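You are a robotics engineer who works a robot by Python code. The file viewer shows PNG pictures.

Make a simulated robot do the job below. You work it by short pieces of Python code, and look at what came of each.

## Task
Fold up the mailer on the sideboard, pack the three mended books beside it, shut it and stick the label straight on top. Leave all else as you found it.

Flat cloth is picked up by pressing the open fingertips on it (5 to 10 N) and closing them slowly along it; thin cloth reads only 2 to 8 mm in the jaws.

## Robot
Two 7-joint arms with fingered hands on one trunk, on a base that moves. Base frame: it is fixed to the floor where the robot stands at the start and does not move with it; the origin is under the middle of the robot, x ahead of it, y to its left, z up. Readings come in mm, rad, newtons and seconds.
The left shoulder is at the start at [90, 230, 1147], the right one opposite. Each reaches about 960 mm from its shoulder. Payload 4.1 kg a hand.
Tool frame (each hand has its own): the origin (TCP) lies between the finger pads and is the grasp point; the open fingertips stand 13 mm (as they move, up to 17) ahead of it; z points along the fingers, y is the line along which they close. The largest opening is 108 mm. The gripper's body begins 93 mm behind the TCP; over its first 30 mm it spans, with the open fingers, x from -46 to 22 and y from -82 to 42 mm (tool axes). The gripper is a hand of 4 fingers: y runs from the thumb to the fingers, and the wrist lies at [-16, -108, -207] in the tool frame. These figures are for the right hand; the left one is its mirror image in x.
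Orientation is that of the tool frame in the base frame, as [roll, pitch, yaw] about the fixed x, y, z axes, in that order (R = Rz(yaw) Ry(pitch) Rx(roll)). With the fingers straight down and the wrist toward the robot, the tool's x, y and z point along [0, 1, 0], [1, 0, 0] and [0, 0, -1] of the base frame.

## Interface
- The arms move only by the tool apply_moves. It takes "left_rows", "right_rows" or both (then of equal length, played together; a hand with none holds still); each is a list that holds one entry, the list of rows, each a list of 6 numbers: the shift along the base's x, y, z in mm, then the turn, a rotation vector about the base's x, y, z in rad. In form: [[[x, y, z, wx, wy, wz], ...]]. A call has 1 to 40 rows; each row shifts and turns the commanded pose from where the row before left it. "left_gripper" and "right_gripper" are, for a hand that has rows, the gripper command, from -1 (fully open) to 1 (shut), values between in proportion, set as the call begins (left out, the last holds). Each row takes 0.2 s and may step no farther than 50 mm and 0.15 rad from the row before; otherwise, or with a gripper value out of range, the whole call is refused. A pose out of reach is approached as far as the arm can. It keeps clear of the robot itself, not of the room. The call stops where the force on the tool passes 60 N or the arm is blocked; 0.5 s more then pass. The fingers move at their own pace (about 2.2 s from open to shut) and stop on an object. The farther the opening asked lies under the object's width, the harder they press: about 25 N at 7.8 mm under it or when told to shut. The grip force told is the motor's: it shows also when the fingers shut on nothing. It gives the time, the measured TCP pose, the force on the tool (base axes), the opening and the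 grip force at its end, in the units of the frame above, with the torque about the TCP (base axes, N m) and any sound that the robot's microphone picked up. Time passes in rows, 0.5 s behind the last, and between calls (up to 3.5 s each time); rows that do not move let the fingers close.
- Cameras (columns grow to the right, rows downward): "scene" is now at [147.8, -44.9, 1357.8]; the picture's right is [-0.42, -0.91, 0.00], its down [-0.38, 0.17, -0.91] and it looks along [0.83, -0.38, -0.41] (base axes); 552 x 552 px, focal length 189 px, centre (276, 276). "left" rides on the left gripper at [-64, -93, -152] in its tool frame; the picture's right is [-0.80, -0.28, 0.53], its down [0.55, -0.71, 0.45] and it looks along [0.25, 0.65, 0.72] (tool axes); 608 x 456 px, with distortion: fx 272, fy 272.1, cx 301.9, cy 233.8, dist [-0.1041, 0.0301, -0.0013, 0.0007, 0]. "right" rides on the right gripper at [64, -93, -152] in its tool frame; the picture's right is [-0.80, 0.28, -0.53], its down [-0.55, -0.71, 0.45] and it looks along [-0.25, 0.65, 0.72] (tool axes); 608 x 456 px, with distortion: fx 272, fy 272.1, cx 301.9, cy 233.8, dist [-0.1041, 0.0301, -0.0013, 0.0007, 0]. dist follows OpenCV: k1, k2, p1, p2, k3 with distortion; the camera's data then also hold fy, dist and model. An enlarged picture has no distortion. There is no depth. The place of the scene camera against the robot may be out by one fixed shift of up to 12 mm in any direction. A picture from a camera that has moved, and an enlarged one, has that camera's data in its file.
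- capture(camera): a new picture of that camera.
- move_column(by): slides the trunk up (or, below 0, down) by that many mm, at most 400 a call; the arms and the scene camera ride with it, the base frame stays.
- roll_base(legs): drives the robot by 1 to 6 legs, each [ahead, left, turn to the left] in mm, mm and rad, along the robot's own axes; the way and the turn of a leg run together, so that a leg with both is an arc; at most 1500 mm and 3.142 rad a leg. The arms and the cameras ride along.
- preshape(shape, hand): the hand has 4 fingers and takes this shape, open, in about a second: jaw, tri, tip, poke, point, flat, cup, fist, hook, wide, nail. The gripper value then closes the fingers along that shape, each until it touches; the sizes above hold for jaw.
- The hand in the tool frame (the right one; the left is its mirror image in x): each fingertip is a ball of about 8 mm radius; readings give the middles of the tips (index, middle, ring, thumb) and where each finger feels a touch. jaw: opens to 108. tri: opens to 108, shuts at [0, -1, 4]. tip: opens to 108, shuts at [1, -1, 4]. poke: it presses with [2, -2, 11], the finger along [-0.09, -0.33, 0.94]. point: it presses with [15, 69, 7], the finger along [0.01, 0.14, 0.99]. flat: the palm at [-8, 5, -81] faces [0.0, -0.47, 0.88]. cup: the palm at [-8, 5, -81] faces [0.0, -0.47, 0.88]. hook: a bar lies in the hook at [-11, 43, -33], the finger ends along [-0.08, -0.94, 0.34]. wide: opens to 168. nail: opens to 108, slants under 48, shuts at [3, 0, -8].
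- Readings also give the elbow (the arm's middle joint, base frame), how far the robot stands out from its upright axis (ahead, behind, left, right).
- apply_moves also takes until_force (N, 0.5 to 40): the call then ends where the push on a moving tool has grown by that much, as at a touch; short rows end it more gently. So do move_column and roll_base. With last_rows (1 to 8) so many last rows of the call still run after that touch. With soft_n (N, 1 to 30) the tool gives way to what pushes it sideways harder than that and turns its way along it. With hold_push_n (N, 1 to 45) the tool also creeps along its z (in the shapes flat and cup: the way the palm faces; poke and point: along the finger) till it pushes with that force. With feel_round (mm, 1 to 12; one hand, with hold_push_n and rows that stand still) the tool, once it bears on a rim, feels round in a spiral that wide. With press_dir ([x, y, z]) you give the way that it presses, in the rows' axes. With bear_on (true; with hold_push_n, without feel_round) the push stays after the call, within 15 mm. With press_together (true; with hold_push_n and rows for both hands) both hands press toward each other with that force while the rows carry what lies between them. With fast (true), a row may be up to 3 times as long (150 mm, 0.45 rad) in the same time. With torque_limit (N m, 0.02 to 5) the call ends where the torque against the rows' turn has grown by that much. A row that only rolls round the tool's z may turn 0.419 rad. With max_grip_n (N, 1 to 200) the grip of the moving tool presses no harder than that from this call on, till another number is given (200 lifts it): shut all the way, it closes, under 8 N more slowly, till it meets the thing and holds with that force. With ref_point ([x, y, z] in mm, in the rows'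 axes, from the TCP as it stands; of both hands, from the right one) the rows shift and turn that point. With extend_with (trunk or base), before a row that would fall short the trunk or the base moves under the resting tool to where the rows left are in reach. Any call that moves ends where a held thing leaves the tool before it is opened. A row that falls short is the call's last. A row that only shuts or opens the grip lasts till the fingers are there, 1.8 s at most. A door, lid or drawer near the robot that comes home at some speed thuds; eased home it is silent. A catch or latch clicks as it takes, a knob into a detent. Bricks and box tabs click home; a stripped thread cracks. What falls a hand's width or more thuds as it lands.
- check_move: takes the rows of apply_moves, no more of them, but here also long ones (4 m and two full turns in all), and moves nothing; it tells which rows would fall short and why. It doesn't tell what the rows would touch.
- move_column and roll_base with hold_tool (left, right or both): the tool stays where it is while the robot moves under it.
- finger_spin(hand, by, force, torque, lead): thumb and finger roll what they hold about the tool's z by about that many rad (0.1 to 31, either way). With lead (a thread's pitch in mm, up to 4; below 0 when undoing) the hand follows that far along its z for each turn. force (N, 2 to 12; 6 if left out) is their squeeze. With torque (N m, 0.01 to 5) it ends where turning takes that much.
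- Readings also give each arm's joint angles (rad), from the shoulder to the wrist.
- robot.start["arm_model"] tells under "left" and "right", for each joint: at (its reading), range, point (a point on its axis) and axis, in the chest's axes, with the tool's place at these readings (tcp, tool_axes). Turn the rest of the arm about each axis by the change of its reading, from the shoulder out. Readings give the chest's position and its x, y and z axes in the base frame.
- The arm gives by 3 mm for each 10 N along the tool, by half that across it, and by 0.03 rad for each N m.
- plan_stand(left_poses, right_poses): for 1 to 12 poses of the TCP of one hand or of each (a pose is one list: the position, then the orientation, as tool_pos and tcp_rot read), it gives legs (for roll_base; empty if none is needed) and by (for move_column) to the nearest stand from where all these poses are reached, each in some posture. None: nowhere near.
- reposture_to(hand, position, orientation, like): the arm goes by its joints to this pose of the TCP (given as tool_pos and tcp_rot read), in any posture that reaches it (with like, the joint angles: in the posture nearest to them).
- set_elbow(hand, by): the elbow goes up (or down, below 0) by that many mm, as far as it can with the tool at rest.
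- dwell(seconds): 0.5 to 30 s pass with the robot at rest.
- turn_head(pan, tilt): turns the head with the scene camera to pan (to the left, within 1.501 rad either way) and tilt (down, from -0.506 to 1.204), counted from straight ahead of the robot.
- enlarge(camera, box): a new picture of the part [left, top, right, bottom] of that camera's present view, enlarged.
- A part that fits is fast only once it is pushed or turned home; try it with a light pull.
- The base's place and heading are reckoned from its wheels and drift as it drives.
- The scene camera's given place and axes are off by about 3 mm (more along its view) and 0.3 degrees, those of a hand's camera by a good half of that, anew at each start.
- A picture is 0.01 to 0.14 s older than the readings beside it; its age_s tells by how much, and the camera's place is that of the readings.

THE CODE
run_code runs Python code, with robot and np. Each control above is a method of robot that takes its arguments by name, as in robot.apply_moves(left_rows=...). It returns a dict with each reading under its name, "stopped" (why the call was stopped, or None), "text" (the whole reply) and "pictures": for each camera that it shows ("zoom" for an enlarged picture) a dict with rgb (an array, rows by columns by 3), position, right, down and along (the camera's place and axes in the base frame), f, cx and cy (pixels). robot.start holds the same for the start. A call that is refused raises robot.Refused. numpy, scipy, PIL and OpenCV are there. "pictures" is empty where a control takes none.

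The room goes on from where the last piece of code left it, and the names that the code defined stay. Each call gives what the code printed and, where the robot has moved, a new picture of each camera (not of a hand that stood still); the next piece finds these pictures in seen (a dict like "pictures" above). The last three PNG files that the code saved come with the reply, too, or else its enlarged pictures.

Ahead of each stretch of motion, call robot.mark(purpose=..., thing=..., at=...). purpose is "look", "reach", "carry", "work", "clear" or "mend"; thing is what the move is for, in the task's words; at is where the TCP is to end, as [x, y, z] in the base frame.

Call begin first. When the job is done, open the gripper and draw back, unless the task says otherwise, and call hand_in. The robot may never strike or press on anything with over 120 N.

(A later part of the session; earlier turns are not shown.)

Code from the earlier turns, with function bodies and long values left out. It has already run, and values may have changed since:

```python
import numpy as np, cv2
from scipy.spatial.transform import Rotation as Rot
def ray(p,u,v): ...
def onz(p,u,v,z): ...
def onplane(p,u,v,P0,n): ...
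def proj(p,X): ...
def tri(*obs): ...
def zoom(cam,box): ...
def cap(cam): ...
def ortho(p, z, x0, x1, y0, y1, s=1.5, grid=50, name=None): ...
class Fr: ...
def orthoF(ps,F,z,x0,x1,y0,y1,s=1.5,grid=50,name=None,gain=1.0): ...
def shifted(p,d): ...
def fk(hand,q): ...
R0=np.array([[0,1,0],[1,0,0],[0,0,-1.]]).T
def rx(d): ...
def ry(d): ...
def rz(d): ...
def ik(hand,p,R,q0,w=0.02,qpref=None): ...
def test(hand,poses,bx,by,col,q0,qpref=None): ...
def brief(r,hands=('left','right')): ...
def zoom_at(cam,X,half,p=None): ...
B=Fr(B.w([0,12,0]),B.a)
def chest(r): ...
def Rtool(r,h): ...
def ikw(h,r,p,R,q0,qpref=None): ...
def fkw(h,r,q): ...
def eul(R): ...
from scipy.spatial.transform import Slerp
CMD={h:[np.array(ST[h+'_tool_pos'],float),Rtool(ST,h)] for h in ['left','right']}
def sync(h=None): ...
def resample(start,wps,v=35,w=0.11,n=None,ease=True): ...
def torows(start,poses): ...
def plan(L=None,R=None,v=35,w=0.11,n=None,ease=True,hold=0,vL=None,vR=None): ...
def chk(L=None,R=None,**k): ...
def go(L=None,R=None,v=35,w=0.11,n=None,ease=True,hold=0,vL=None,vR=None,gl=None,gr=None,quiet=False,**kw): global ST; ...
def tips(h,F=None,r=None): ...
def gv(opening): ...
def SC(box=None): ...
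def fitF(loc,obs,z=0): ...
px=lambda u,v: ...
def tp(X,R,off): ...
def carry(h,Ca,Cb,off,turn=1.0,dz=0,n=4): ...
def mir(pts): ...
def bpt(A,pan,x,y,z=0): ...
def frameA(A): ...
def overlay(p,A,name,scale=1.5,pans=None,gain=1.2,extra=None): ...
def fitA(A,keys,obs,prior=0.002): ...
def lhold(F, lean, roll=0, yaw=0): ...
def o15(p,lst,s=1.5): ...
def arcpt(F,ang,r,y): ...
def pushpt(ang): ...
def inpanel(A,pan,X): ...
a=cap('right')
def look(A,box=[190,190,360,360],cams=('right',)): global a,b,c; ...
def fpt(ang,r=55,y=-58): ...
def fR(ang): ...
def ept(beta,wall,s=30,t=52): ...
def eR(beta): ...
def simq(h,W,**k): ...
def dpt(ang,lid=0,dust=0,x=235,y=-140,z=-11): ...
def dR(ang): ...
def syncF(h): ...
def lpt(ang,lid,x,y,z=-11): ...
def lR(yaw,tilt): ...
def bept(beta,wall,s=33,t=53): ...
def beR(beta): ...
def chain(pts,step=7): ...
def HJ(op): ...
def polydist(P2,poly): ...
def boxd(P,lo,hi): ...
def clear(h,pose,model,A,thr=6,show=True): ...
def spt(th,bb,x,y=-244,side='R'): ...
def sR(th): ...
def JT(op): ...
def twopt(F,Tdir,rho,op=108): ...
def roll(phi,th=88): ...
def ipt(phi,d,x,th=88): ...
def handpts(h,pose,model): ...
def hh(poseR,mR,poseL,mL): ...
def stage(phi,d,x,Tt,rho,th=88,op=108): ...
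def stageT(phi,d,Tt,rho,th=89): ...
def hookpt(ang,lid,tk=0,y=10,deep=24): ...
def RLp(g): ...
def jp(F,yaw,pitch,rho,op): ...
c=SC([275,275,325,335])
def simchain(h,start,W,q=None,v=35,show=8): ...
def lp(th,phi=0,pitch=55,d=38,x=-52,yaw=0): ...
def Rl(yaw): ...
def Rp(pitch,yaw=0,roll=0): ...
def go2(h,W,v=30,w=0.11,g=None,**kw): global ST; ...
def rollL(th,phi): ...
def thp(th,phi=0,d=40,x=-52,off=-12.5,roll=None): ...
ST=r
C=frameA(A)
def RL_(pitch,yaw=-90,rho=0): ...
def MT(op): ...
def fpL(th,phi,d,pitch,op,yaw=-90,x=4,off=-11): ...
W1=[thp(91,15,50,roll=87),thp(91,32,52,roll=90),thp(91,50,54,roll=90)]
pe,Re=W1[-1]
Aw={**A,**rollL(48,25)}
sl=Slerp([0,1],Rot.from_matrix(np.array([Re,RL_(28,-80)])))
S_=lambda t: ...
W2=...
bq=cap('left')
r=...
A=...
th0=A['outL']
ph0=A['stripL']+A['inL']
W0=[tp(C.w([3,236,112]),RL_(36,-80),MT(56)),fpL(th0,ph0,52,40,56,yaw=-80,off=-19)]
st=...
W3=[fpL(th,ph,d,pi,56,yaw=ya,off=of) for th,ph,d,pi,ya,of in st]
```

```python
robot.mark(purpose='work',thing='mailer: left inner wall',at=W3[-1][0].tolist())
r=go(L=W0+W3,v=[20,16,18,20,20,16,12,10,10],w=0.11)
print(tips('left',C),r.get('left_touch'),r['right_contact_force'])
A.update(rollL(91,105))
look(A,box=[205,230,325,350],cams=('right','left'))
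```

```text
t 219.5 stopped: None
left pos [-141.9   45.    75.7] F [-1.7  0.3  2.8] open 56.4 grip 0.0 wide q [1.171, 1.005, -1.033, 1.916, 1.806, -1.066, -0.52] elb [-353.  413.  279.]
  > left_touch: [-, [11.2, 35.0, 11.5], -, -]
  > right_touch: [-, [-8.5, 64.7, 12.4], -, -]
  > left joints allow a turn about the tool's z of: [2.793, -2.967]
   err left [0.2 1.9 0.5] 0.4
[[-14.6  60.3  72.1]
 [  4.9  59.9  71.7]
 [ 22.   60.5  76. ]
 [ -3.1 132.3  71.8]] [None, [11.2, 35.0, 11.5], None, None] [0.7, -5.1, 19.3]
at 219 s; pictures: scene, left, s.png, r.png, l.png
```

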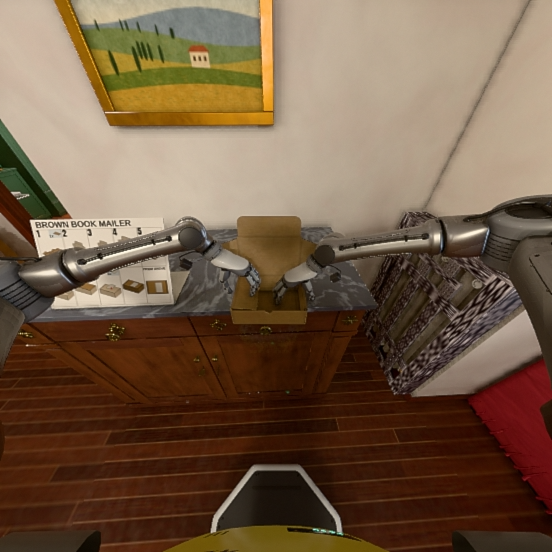

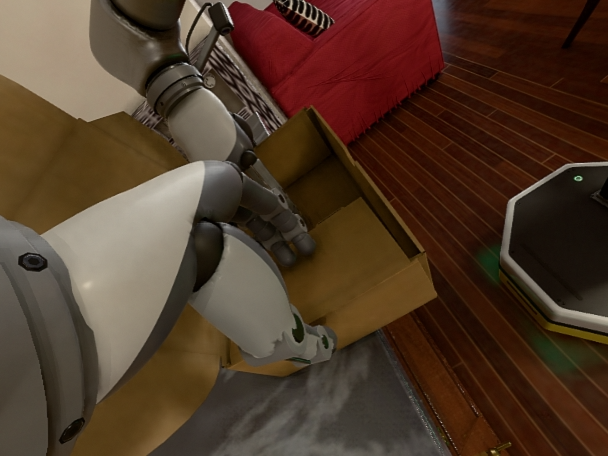

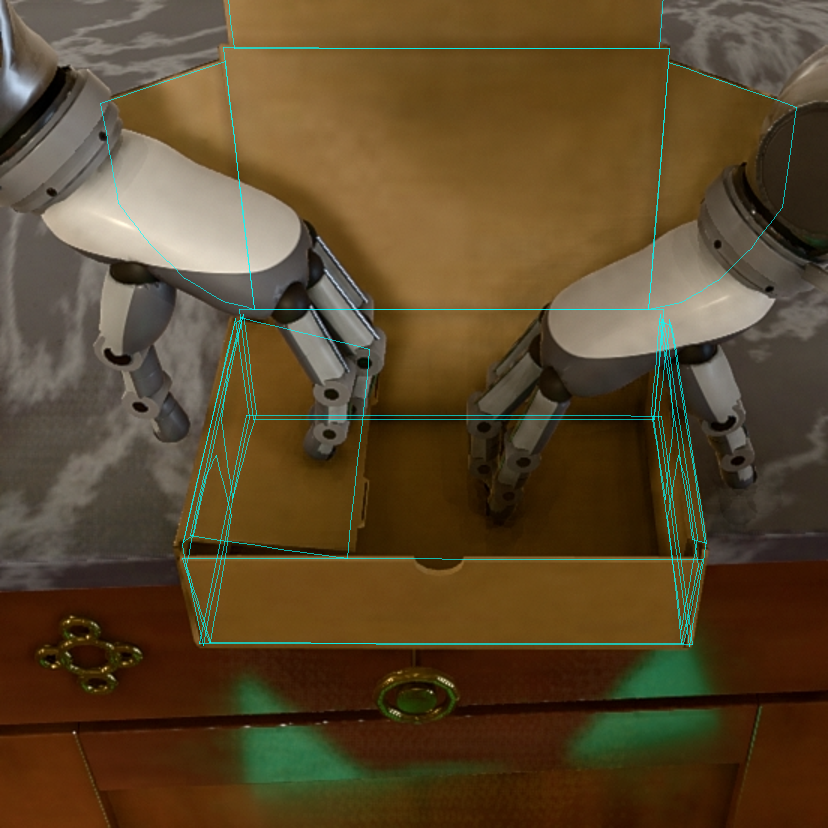

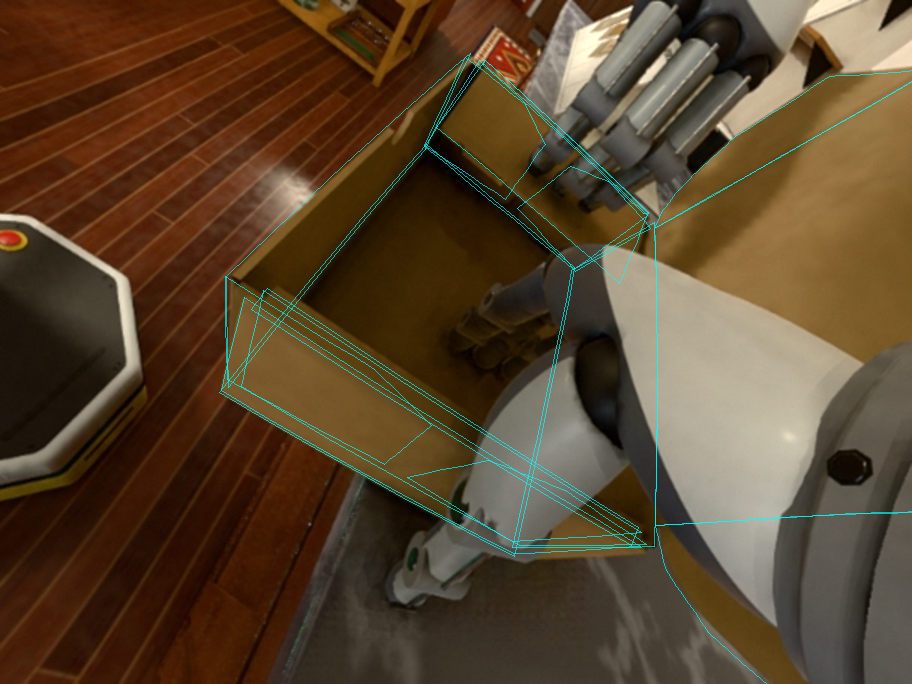

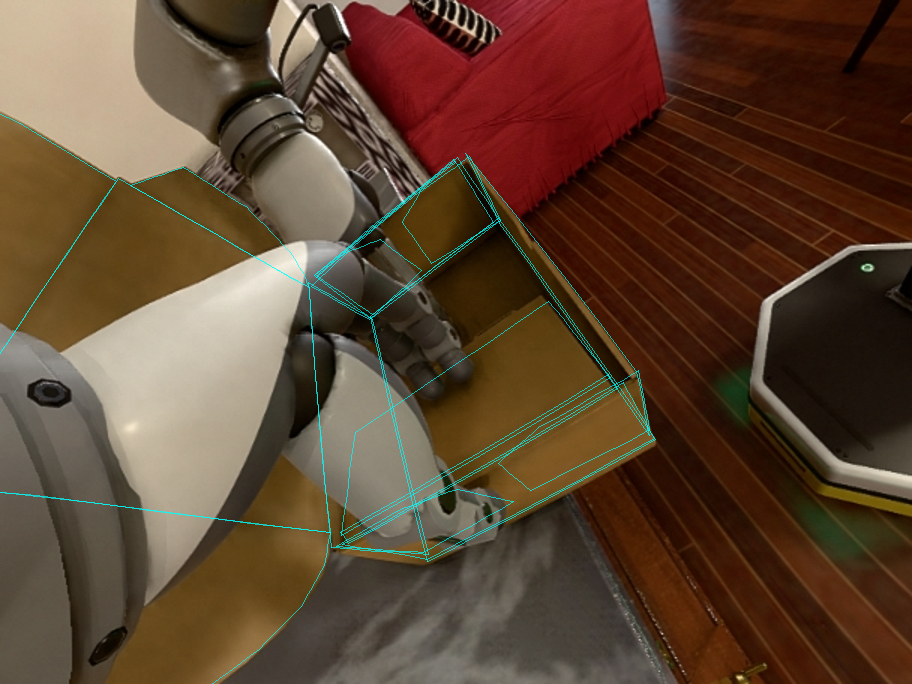

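```python
RLd=RL_(0)
W=[(C.w([-4,101,70]),RLd),(C.w([-4,104.5,56]),RLd),(C.w([-4,104.5,20]),RLd)]
robot.mark(purpose='work',thing='mailer: left inner wall',at=W[-1][0].tolist())
r=go(L=W,v=[8,10,8],ease=False,gl=1-2*35/168)
print(tips('left',C),r.get('left_touch'),r['right_contact_force'])
A.update(rollL(91,158))
look(A,box=[205,230,325,350],cams=('right',))
```

```text
t 221.6 stopped: None
left pos [-140.5   55.    21.7] F [-0.1 -0.8  2.5] open 30.8 grip 1.9 wide q [1.087, 0.984, -1.061, 1.888, 1.747, -1.021, -0.579] elb [-358.  417.  249.]
  > left_touch: [[-8.8, 15.9, 5.7], -, -, [0.7, -13.0, 2.1]]
  > right_touch: [-, [-8.9, 63.9, 11.4], -, -]
  > left joints allow a turn about the tool's z of: [2.793, -2.967]
   err left [-0.6  1.7  1.7] 0.4
[[-14.   84.   18.2]
 [  5.4  84.2  18.1]
 [ 23.7  85.7  21.8]
 [ -3.7 127.3  20. ]] [[-8.8, 15.9, 5.7], None, None, [0.7, -13.0, 2.1]] [-0.7, -4.9, 19.7]
at 222 s; pictures: scene, left, s.png, r.png
```

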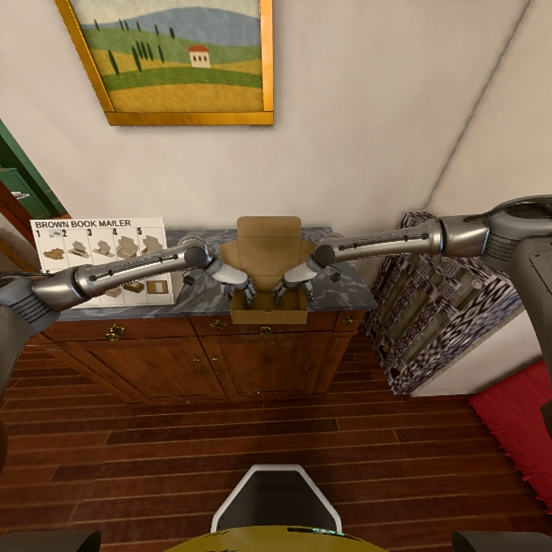

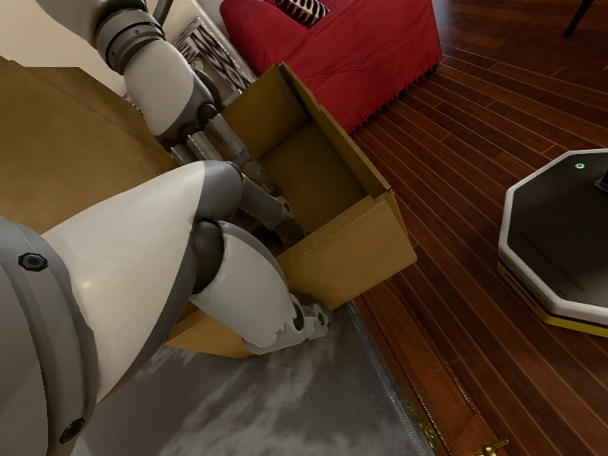

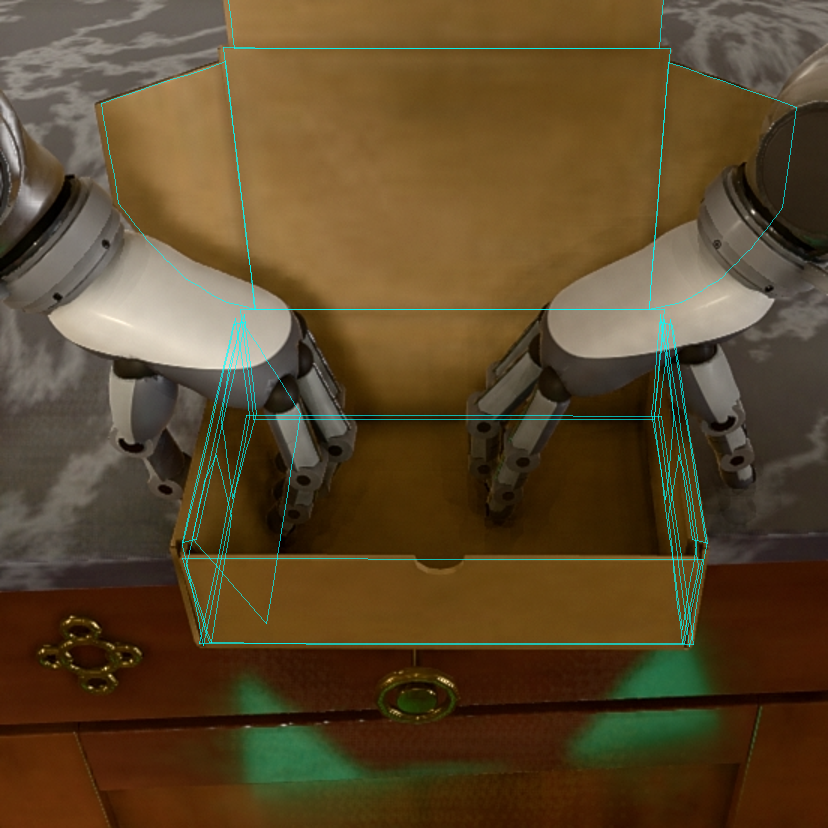

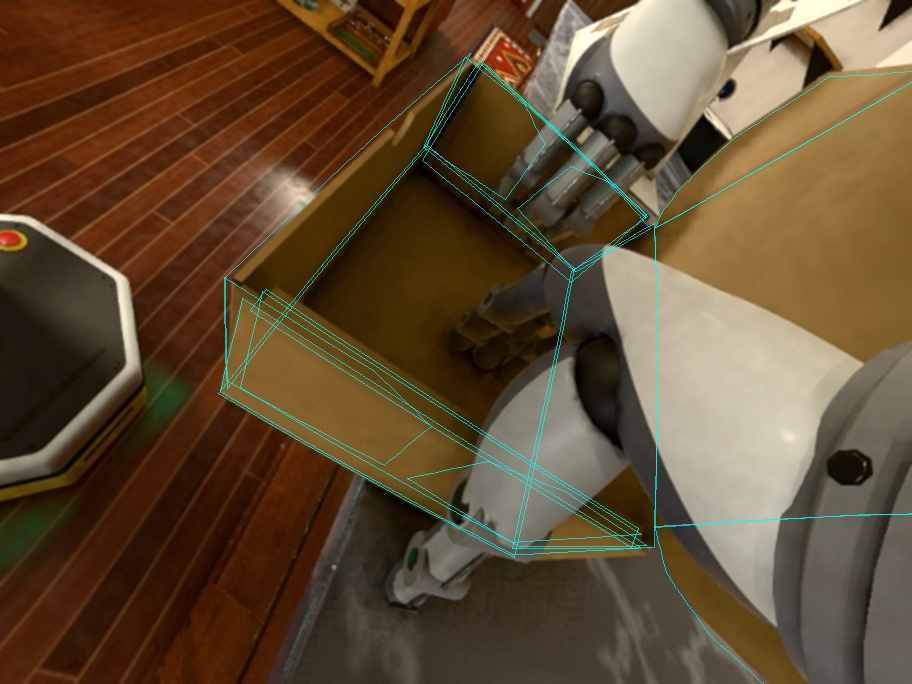

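```python
W=[(C.w([-4,112,18]),RLd)]
robot.mark(purpose='work',thing='mailer: left inner wall tabs',at=W[-1][0].tolist())
r=go(L=W,n=3,ease=False,hold=4,gl=1.0,max_grip_n=200)
print(tips('left',C),r.get('left_touch'),r['right_contact_force'])
if not r['stopped'] and r['left_opening']<15 and 'click' not in r['text']:
    W=[(C.w([-4,112.5,12.5]),RLd)]
    r=go(L=W,n=3,ease=False,hold=3,gl=1.0,max_grip_n=5)
    print(tips('left',C),r.get('left_touch'),r['right_contact_force'])
A.update(outL=90,stripL=70,inL=110)
look(A,box=[205,230,325,350],cams=())
az=zoom('right',[260,20,460,220]); overlay(az,A,'r.png',pans=[],gain=2.4)
```

```text
t 223.5 stopped: None
left pos [-139.4   67.1   18. ] F [1.3 5.9 1.9] open 17.0 grip 25.0 wide q [1.094, 1.005, -1.077, 1.885, 1.766, -1.011, -0.604] elb [-363.  423.  252.]
  > left_touch: [[-7.9, 6.2, 2.4], [9.3, 5.4, 1.5], -, [-1.2, -4.1, 0.0]]
  > right_touch: [-, [-9.2, 64.6, 11.7], -, -]
  > left joints allow a turn about the tool's z of: [2.793, -2.967]
   err left [0.3 6.3 0. ] 0.3
[[-12.  107.9  16.1]
 [  5.4 106.4  15.4]
 [ 24.1 104.6  19.6]
 [ -5.  127.8  16.6]] [[-7.9, 6.2, 2.4], [9.3, 5.4, 1.5], None, [-1.2, -4.1, 0.0]] [0.9, -1.2, 19.2]
at 223 s; pictures: scene, left, s.png, r.png
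```

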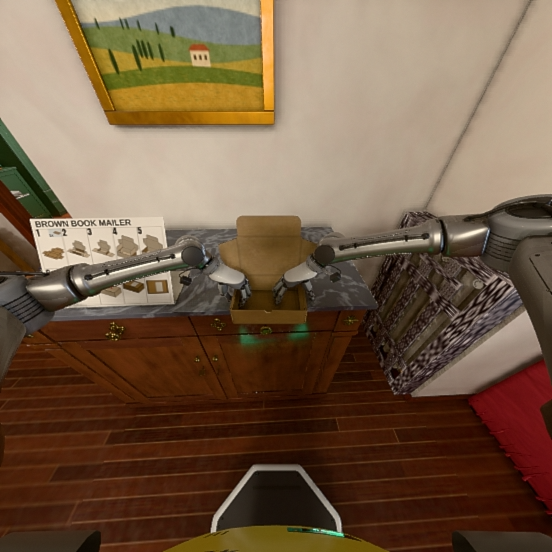

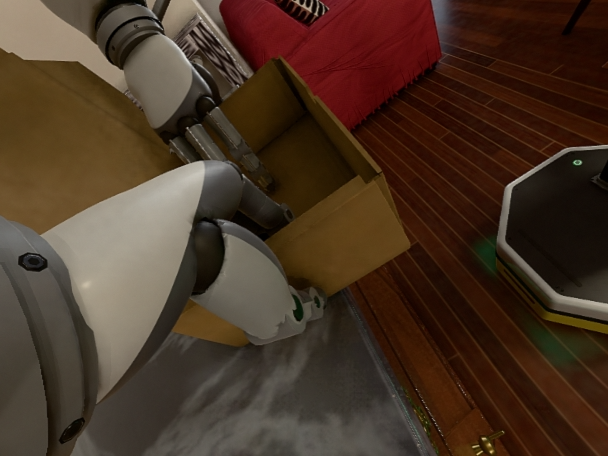

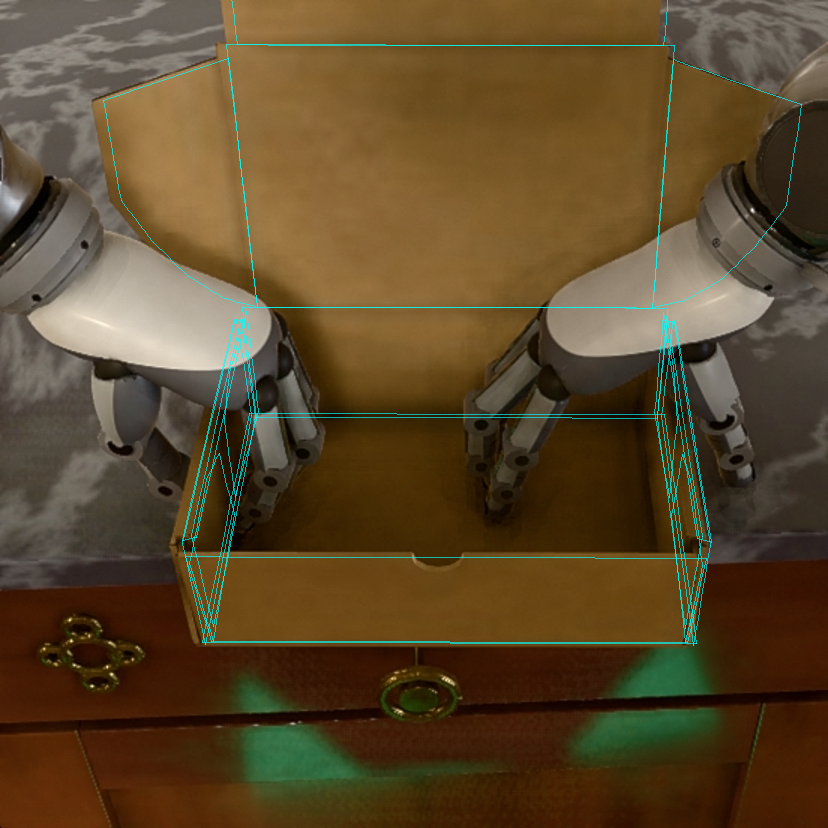

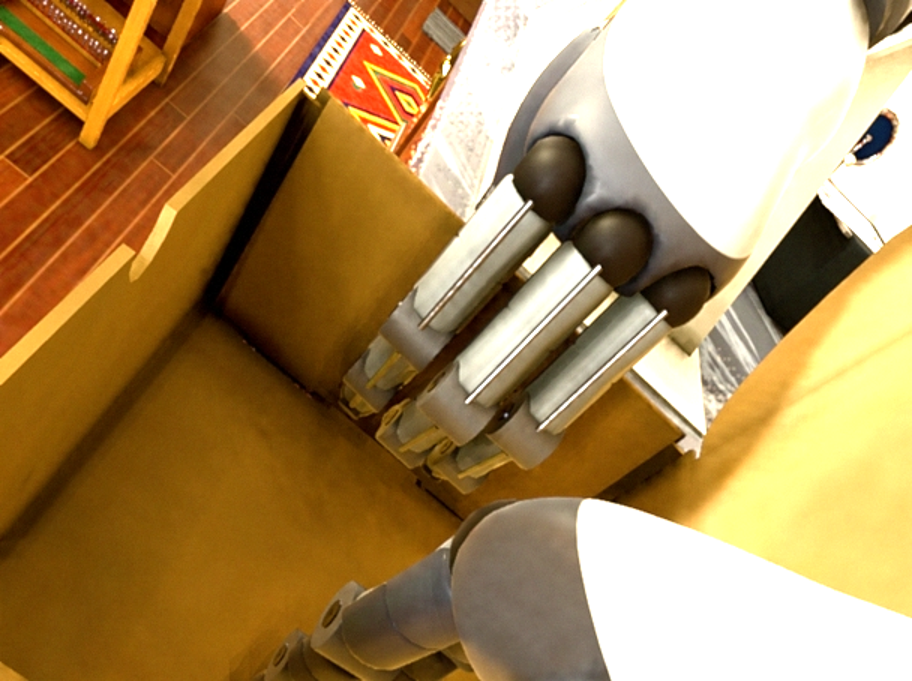

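```python
W=[(C.w([-4,115.5,12]),RLd)]
robot.mark(purpose='work',thing='mailer: left inner wall tabs',at=W[-1][0].tolist())
r=go(L=W,n=3,ease=False,hold=3,gl=1.0,max_grip_n=5)
print(tips('left',C),r.get('left_touch'),r['right_contact_force'])
c=SC([215,270,315,335]); overlay(c,A,'s.png',pans=[],gain=2.0)
az=zoom('right',[260,20,460,220]); overlay(az,A,'r.png',pans=[],gain=2.4)
```

```text
t 225.2 stopped: None
left pos [-139.6   68.7   13.7] F [-0.6 -0.9  2.6] open 12.3 grip 5.0 wide q [1.084, 1.004, -1.079, 1.88, 1.765, -1.007, -0.614] elb [-360.  423.  251.]
  > left_touch: [[-9.4, 5.7, 4.4], [10.0, 5.4, 3.5], -, [-1.1, -4.0, 1.5]]
  > right_touch: [-, [-9.2, 64.8, 12.1], -, -]
  > left joints allow a turn about the tool's z of: [2.793, -2.967]
   err left [0.1 4.5 1.7] 0.4
[[-13.3 108.5   9.9]
 [  6.1 107.8  11.1]
 [ 24.  107.5  13.9]
 [ -4.8 131.3  11.3]] [[-9.4, 5.7, 4.4], [10.0, 5.4, 3.5], None, [-1.1, -4.0, 1.5]] [-0.5, 0.3, 18.2]
at 225 s; pictures: scene, left, s.png, r.png
```

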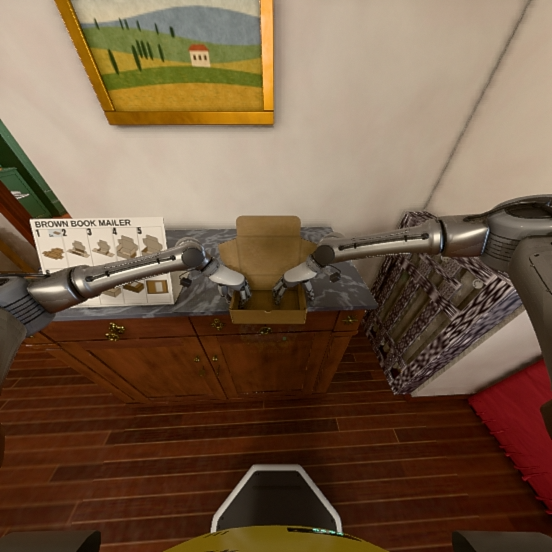

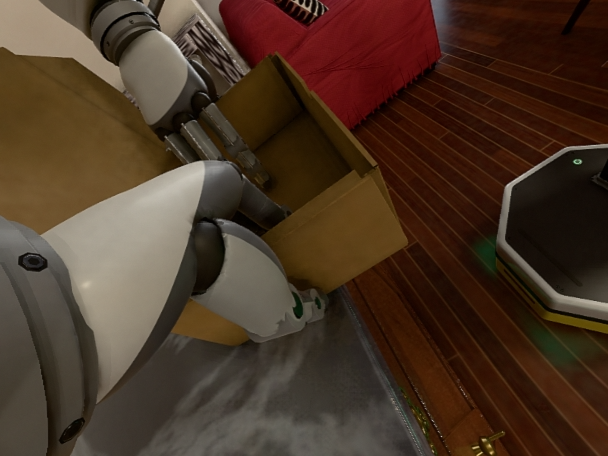

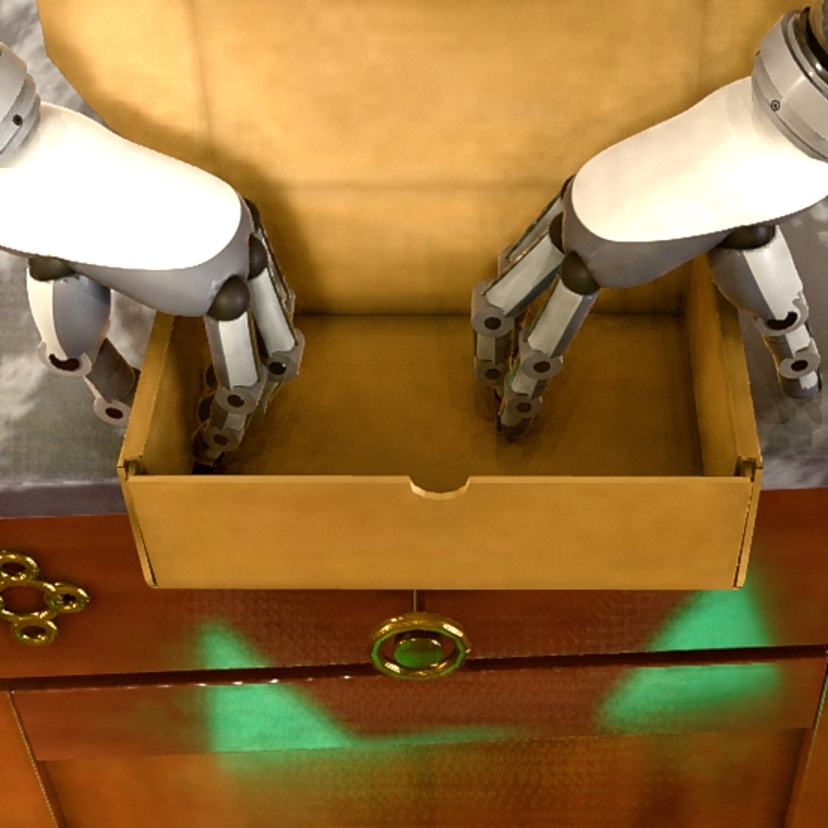

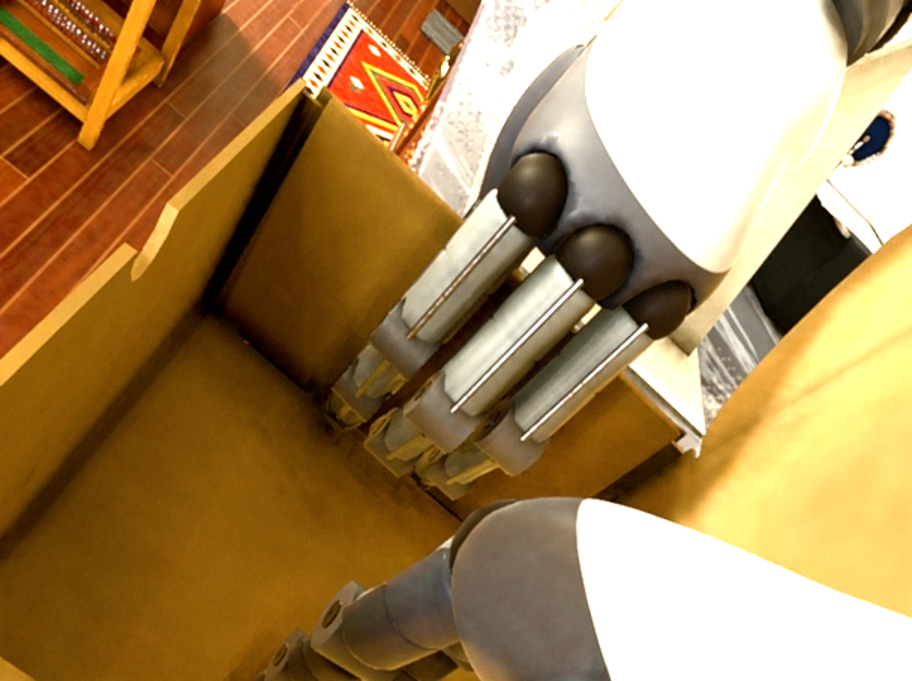

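```python
c1=SC([222,297,252,327]); overlay(c1,A,'s.png',pans=[],gain=2.0)
c2=SC([285,297,315,327]); overlay(c2,A,'l.png',pans=[],gain=2.0)
az=zoom('right',[295,85,375,145]); overlay(az,A,'r.png',pans=[],gain=3.5)
print(ST['text'])
```

```text
t: 225.2
left_tool_pos: [558.8, -206.8, 1027.7]
left_tcp_rot: [3.135, -0.001, 0.304]
left_contact_force: [-0.3, -1.0, 2.6]
left_mean force: [-0.3, -0.49, 3.15]
left_wrist_torque: [-0.01, 0.02, -0.02]
left_opening: 12.3
left_grasp_force: 5.0
left_shape: wide
left_fingertips: [[-9.3, 11.4, 3.9], [10.1, 12.2, 2.7], [28.0, 12.5, -0.1], [-0.8, -11.3, 2.3]]
left_touch: [[-9.4, 5.7, 4.4], [10.0, 5.4, 3.5], -, [-1.1, -4.0, 1.5]]
left_joint angles: [1.084, 1.004, -1.079, 1.88, 1.765, -1.007, -0.614]
left_elbow: [238.2, 60.6, 1265.0]
right_tool_pos: [635.3, -396.9, 1027.6]
right_tcp_rot: [-3.094, 0.012, -2.843]
right_contact_force: [-0.5, 0.3, 18.2]
right_mean force: [-0.05, -0.29, 19.41]
right_still pressing with: 20
right_wrist_torque: [1.2, 0.2, 0.01]
right_opening: 102.9
right_grasp_force: 0.1
right_shape: jaw
right_fingertips: [[9.1, 62.2, 2.6], [-10.3, 62.9, 2.8], [-27.0, 62.5, 1.0], [-8.7, -62.3, 1.4]]
right_touch: [-, [-9.2, 64.8, 12.1], -, -]
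right_joint angles: [1.56, 0.88, -1.669, 1.808, 1.96, -0.642, -0.564]
right_elbow: [564.8, -781.7, 1382.3]
left joints allow a turn about the tool's z of: [2.793, -2.967]
trunk travel left (down, up): [-821.0, 119.0]
robot x, y, heading: [29.9, -520.6, 0.302]
stands out: [677.0, 289.0, 563.0, 488.0]
chest position: [33.4, -518.2, 1312.1]
chest axes: [[0.9536, 0.3009, -0.0025], [-0.301, 0.9536, -0.0003], [0.0023, 0.001, 1.0]]
head pan, tilt: [-0.002, 0.7]
at 225 s; pictures: s.png, l.png, r.png
```

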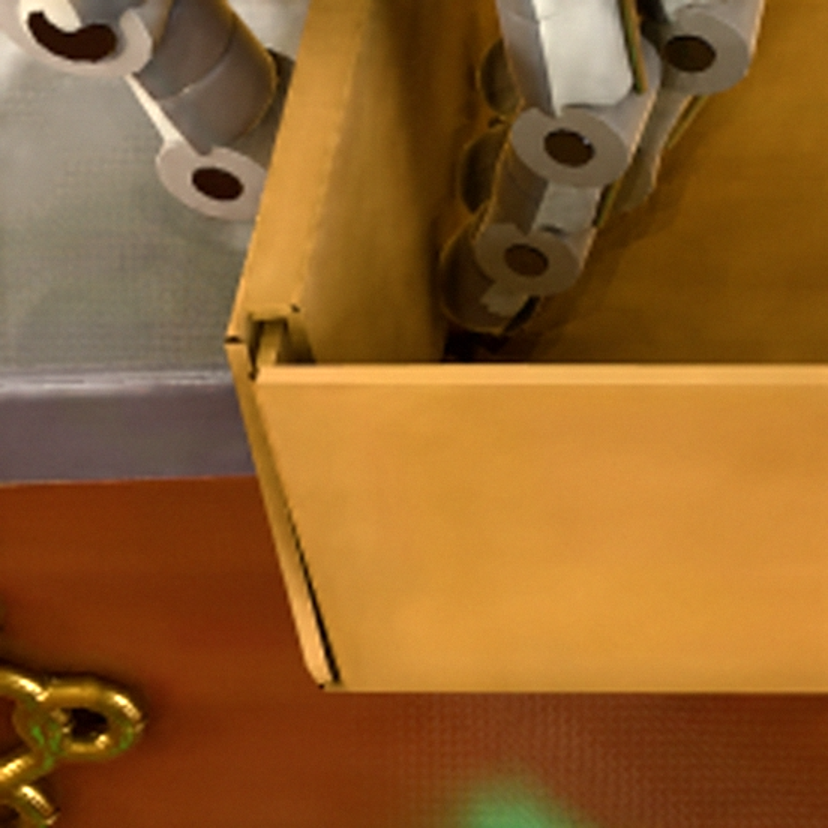

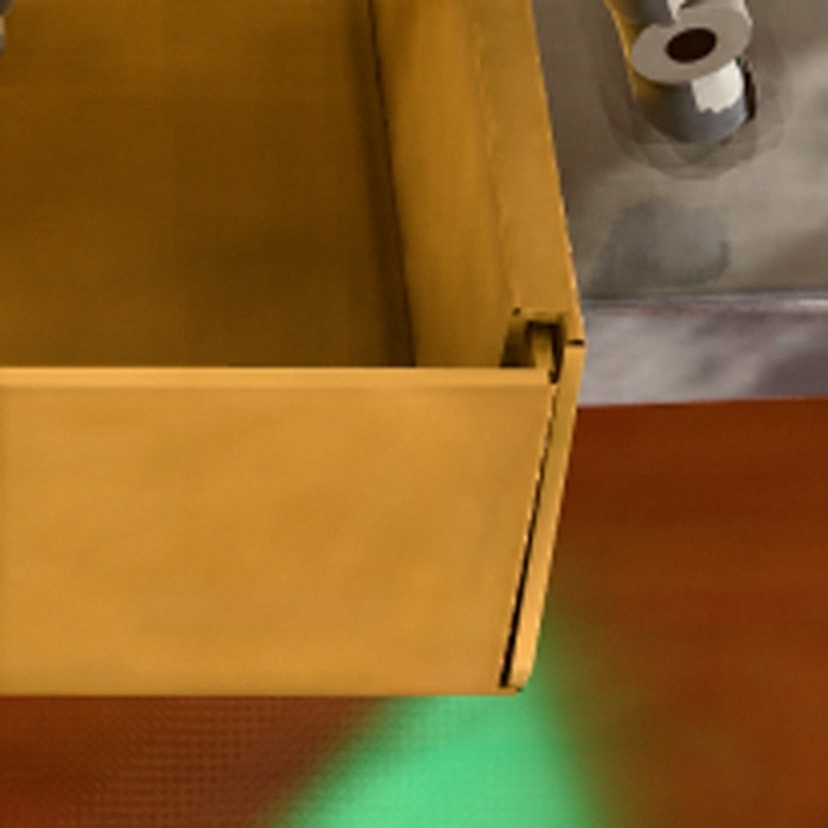

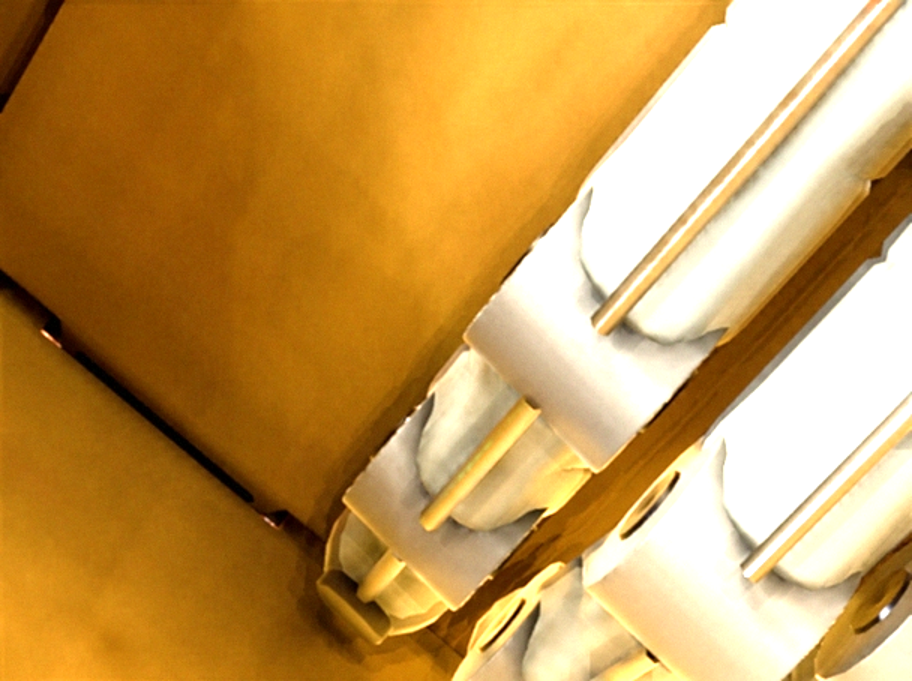

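```python
A.update(y=A['y']+4.5);C=frameA(A)
print(tips('left',C),tips('right',C))
An={**A,'x':-55.0,'y':A['y']+8,'yaw':0.0};Cn=frameA(An)
syncF('left');syncF('right')
pL0,RL0=CMD['left']
pLn=(Cn.w(C.l(pL0)+[0,0,1.5]),Cn.R@C.R.T@RL0)
RPr=Cn.R@ry(-12)@rz(90)@R0
RT=np.array([-28,62,0.])
print((RPr@np.array([[9,61,4],[-10,62,4],[-28,62,0],[-7,-61,2.]]).T).T@Cn.R)
Cs=C;C=Cn
pP=tp(Cn.w([-42,112.5,96]),RPr,RT)
clear('right',pP,HJ(108),An,thr=12);print('hh',hh((pP[0]-[0,0,12],pP[1]),HJ(108),pLn,HJ(12)))
C=Cs
pR0,RR0=CMD['right']
WR=[(pR0+np.array([0,0,45.]),RR0),(C.w([16,-70,104]),RR0),(Cn.w([-62,0,112]),RPr),pP]
q=simchain('right',CMD['right'],WR,v=25,show=5);q=simchain('left',CMD['left'],[pLn],v=25,show=3)
chk(L=[pLn],R=WR,v=25)
```

```text
[[-13.2 104.    9.9]
 [  6.2 103.3  11.1]
 [ 24.1 103.   13.9]
 [ -4.8 126.8  11.3]] [[   3.8  -26.7    7.9]
 [  23.2  -26.1    7.9]
 [  39.8  -26.5   10. ]
 [  21.  -151.1   15.3]]
[[ -8.   61.   -5.8]
 [ 10.6  62.   -1.8]
 [ 27.4  62.    5.8]
 [  7.3 -61.   -0.5]]
[-69.  50.  90.] [('index', 'front', 7), ('index', 'earFL', 8), ('index', 'outL', 5), ('index', 'stripL', 2), ('index', 'inL', 3), ('middle', 'earFL', 11), ('middle', 'outL', 9), ('middle', 'stripL', 5), ('middle', 'inL', 6)]
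hh 16.0
[1.56, 0.88, -1.66, 1.8, 1.98, -0.66, -0.58] 0.0 elb [-171. -433.  368.] wr [  26. -187.  232.]
[1.62, 0.91, -1.62, 1.81, 2.03, -0.72, -0.56] 0.0 elb [-176. -435.  392.] wr [  27. -183.  278.]
[1.68, 0.89, -1.59, 1.8, 2.05, -0.75, -0.53] 0.0 elb [-175. -424.  412.] wr [  27. -163.  316.]
[1.73, 0.84, -1.65, 1.86, 1.87, -0.6, -0.38] 0.0 elb [-168. -399.  424.] wr [   6. -123.  318.]
[1.77, 0.75, -1.72, 1.88, 1.68, -0.5, -0.2] 0.0 elb [-157. -368.  428.] wr [ -8. -82. 310.]
[1.77, 0.68, -1.74, 1.85, 1.6, -0.47, -0.1] 0.0 elb [-148. -341.  421.] wr [-13. -50. 296.]
[1.77, 0.68, -1.74, 1.85, 1.6, -0.47, -0.1] 0.0 elb [-148. -341.  421.] wr [-13. -50. 296.]
[1.09, 0.98, -1.08, 1.83, 1.78, -1.02, -0.65] 0.0 elb [-228.  462.  248.] wr [ 22. 226. 219.]
[1.11, 0.95, -1.07, 1.74, 1.8, -1.05, -0.69] 0.0 elb [-219.  452.  247.] wr [ 41. 229. 220.]
[1.13, 0.92, -1.06, 1.66, 1.83, -1.07, -0.74] 0.0 elb [-211.  441.  246.] wr [ 61. 231. 220.]
[1.14, 0.88, -1.06, 1.56, 1.84, -1.1, -0.79] 0.0 elb [-202.  428.  246.] wr [ 81. 234. 221.]
[1.15, 0.86, -1.05, 1.52, 1.85, -1.12, -0.81] 0.0 elb [-197.  421.  246.] wr [ 90. 235. 221.]
[1.15, 0.86, -1.05, 1.52, 1.85, -1.12, -0.81] 0.0 elb [-197.  421.  246.] wr [ 90. 235. 221.]
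11 rows; every row is in reach
left fingertips at the last pose, as now bent (base frame): [[629.0, -191.0, 1023.0], [647.0, -186.0, 1024.0], [664.0, -181.0, 1028.0], [629.0, -167.0, 1025.0]]
right fingertips at the last pose, as now bent (base frame): [[565.0, -202.0, 1092.0], [582.0, -195.0, 1096.0], [598.0, -191.0, 1102.0], [619.0, -315.0, 1102.0]]
at 225 s; pictures: scene
```

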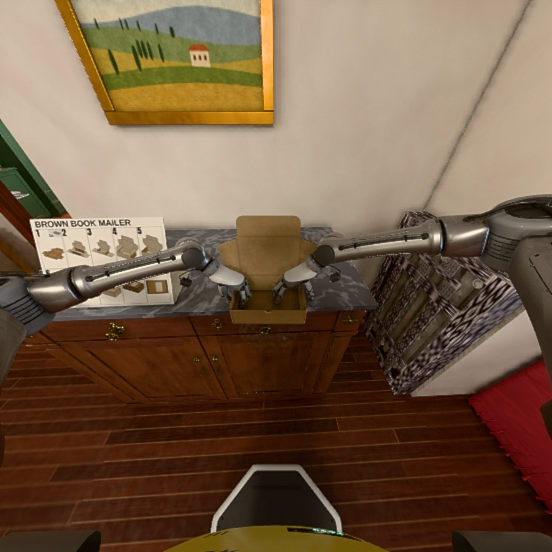

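```python
IT=np.array([9,61,4.])
C=Cn
for lean,yaw,x in [(0,90,-66),(8,90,-60),(12,90,-58),(12,100,-56),(16,90,-55),(12,80,-58)]:
    RPr=Cn.R@ry(-lean)@rz(yaw)@R0
    pP=tp(Cn.w([x,112.5,84]),RPr,IT)
    print(lean,yaw,x,'hh',hh(pP,HJ(108),pLn,HJ(12)),end=' ');clear('right',pP,HJ(108),An,thr=4)
C=Cs
```

```text
0 90 -66 hh -4.0 [-57.  52.  88.] [('index', 'stripL', 1), ('index', 'inL', 2), ('middle', 'stripL', 1), ('middle', 'inL', 2)]
8 90 -60 hh -4.0 [-52.  51.  89.] [('index', 'stripL', 1), ('index', 'inL', 2), ('middle', 'stripL', 4)]
12 90 -58 hh -4.0 [-50.  52.  90.] [('index', 'stripL', 1), ('index', 'inL', 2)]
12 100 -56 hh -6.0 [-38.  54.  92.] [('index', 'stripL', 1), ('index', 'inL', 2)]
16 90 -55 hh -5.0 [-47.  52.  90.] [('index', 'stripL', 1), ('index', 'inL', 2)]
12 80 -58 hh -1.0 [-61.  51.  88.] [('index', 'stripL', 1), ('index', 'inL', 2)]
at 225 s; pictures: none, as the robot has not moved
```

```python
C=Cn
for pitch,yaw,x in [(10,0,-52),(20,0,-52),(10,30,-54),(20,30,-54),(10,50,-58),(20,50,-58),(15,65,-60)]:
    RPr=Cn.R@rz(yaw)@ry(-pitch)@R0
    for nm,TT in (('idx',IT),('mid',np.array([-10,62,4.]))):
        pP=tp(Cn.w([x,112.5,84]),RPr,TT)
        print(pitch,yaw,x,nm,'hh',hh(pP,HJ(108),pLn,HJ(12)),end=' ');clear('right',pP,HJ(108),An,thr=4)
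C=Cs
```

```text
10 0 -52 idx hh 18.0 [-113.  103.   77.] [('index', 'stripL', 1), ('index', 'inL', 2)]
10 0 -52 mid hh 20.0 [-114.  122.   77.] [('middle', 'stripL', 1), ('middle', 'inL', 2)]
20 0 -52 idx hh 18.0 [-111.  103.   67.] [('index', 'stripL', 1), ('index', 'inL', 2)]
20 0 -52 mid hh 21.0 [-112.  122.   67.] [('middle', 'stripL', 1), ('middle', 'inL', 2)]
10 30 -54 idx hh 2.0 [-102.   74.   77.] [('index', 'stripL', 1), ('index', 'inL', 2)]
10 30 -54 mid hh 14.0 [-112.   90.   77.] [('middle', 'stripL', 1), ('middle', 'inL', 2)]
20 30 -54 idx hh 2.0 [-100.   75.   67.] [('index', 'stripL', 1), ('index', 'inL', 3)]
20 30 -54 mid hh 14.0 [-111.   91.   67.] [('middle', 'stripL', 1), ('middle', 'inL', 2)]
10 50 -58 idx hh -4.0 [-90.  60.  77.] [('index', 'stripL', 1), ('index', 'inL', 2)]
10 50 -58 mid hh 15.0 [-105.   72.   77.] [('middle', 'stripL', 1), ('middle', 'inL', 2)]
20 50 -58 idx hh -3.0 [-89.  62.  67.] [('index', 'stripL', 1), ('index', 'inL', 3)]
20 50 -58 mid hh 15.0 [-104.   73.   67.] [('middle', 'stripL', 1), ('middle', 'inL', 2)]
15 65 -60 idx hh -5.0 [-77.  54.  72.] [('index', 'stripL', 1), ('index', 'inL', 2), ('middle', 'stripL', 3), ('middle', 'inL', 3), ('thumb', 'front', 2)]
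15 65 -60 mid hh 14.0 [-95.  62.  72.] [('index', 'stripL', 4), ('middle', 'stripL', 1), ('middle', 'inL', 2)]
at 225 s; pictures: none, as the robot has not moved
```

```python
RPr=Cn.R@rz(52)@ry(-5)@R0
MTr=np.array([-10,62,4.])
pP=tp(Cn.w([-57,112.5,100]),RPr,MTr)
WR=[(pR0+np.array([0,0,45.]),RR0),(C.w([16,-72,106]),RR0),(Cn.w([-80,0,116]),Cn.R@rz(70)@R0),pP]
psR=resample(CMD['right'],WR,v=28,w=0.11);N=len(psR)
psL=[tuple(CMD['left'])]*3+resample(CMD['left'],[pLn],n=N-4)+[pLn]
for i,(a_,b_) in enumerate(zip(psR,psL)):
    o=B.l(b_[0])-B.l(pL0);Ai={**A,'x':A['x']+o[0],'y':A['y']+o[1]}
    print(i,hh(a_,HJ(108),b_,HJ(12)),clear('right',a_,HJ(108),Ai,thr=6,show=False))
```

```text
0 88.0 []
1 89.0 []
2 83.0 []
3 77.0 []
4 58.0 []
5 35.0 []
6 18.0 []
7 5.0 []
8 0.0 []
9 8.0 []
10 13.0 []
at 225 s; pictures: none, as the robot has not moved
```

```python
WR=[(pR0+np.array([0,0,45.]),RR0),(C.w([16,-74,106]),RR0),(Cn.w([-88,-22,116]),Cn.R@rz(68)@R0),(Cn.w([-105,45,108]),RPr),pP]
psR=resample(CMD['right'],WR,v=[28,28,28,28,16],w=0.11);N=len(psR)
psL=[tuple(CMD['left'])]*2+resample(CMD['left'],[pLn],n=7)+[pLn]*(N-9)
ok=True
for i,(a_,b_) in enumerate(zip(psR,psL)):
    o=B.l(b_[0])-B.l(pL0);Ai={**A,'x':A['x']+o[0],'y':A['y']+o[1]}
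    d=hh(a_,HJ(108),b_,HJ(12));cl=clear('right',a_,HJ(108),Ai,thr=6,show=False);print(i,d,cl);ok&=(d>=11 and not cl)
if ok:
    robot.mark(purpose='carry',thing='mailer',at=pLn[0].tolist())
    r=robot.apply_moves(left_rows=[torows(CMD['left'],psL)],right_rows=[torows(CMD['right'],psR)],left_gripper=1.0,right_gripper=-0.97,max_grip_n=15);ST=r
    if r['stopped']: sync()
    else: CMD['left']=list(psL[-1]);CMD['right']=list(psR[-1])
    brief(r);A=dict(An);C=frameA(A);print(tips('left',C),tips('right',C))
    look(A,box=[205,205,325,325],cams=('right','left'))
```

```text
0 88.0 []
1 89.0 []
2 84.0 []
3 81.0 []
4 70.0 []
5 57.0 []
6 47.0 []
7 42.0 []
8 29.0 []
9 18.0 []
10 13.0 []
11 11.0 []
12 13.0 []
t 228.3 stopped: None
left pos [-56.3  74.5  11.5] F [-0.4  0.1  3.1] open 10.4 grip 14.7 wide q [1.141, 0.862, -1.044, 1.534, 1.836, -1.117, -0.806] elb [-330.  381.  244.]
right pos [-158.8   29.1   92.7] F [-0.7  0.4 -1.3] open 105.1 grip 0.0 jaw q [1.749, 0.679, -1.784, 2.023, 0.894, -0.637, 1.215] elb [-289. -390.  415.]
  > left_touch: [[-8.1, 5.2, 4.6], [9.6, 4.4, 2.4], [28.3, 5.9, 0.3], [-1.0, -2.6, 2.6]]
  > left joints allow a turn about the tool's z of: [2.269, -1.396]
  > right joints allow a turn about the tool's z of: [1.92, -0.349]
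[[ -8.7 103.6   7.3]
 [  7.9 102.    9.7]
 [ 26.5 102.3  12.2]
 [ -2.1 123.4   9. ]] [[ -74.2  119.4   90.6]
 [ -58.7  109.4   91.1]
 [ -44.5   99.7   94.7]
 [-134.8   16.2   88.9]]
at 228 s; pictures: scene, right, left, s.png, r.png, l.png
```

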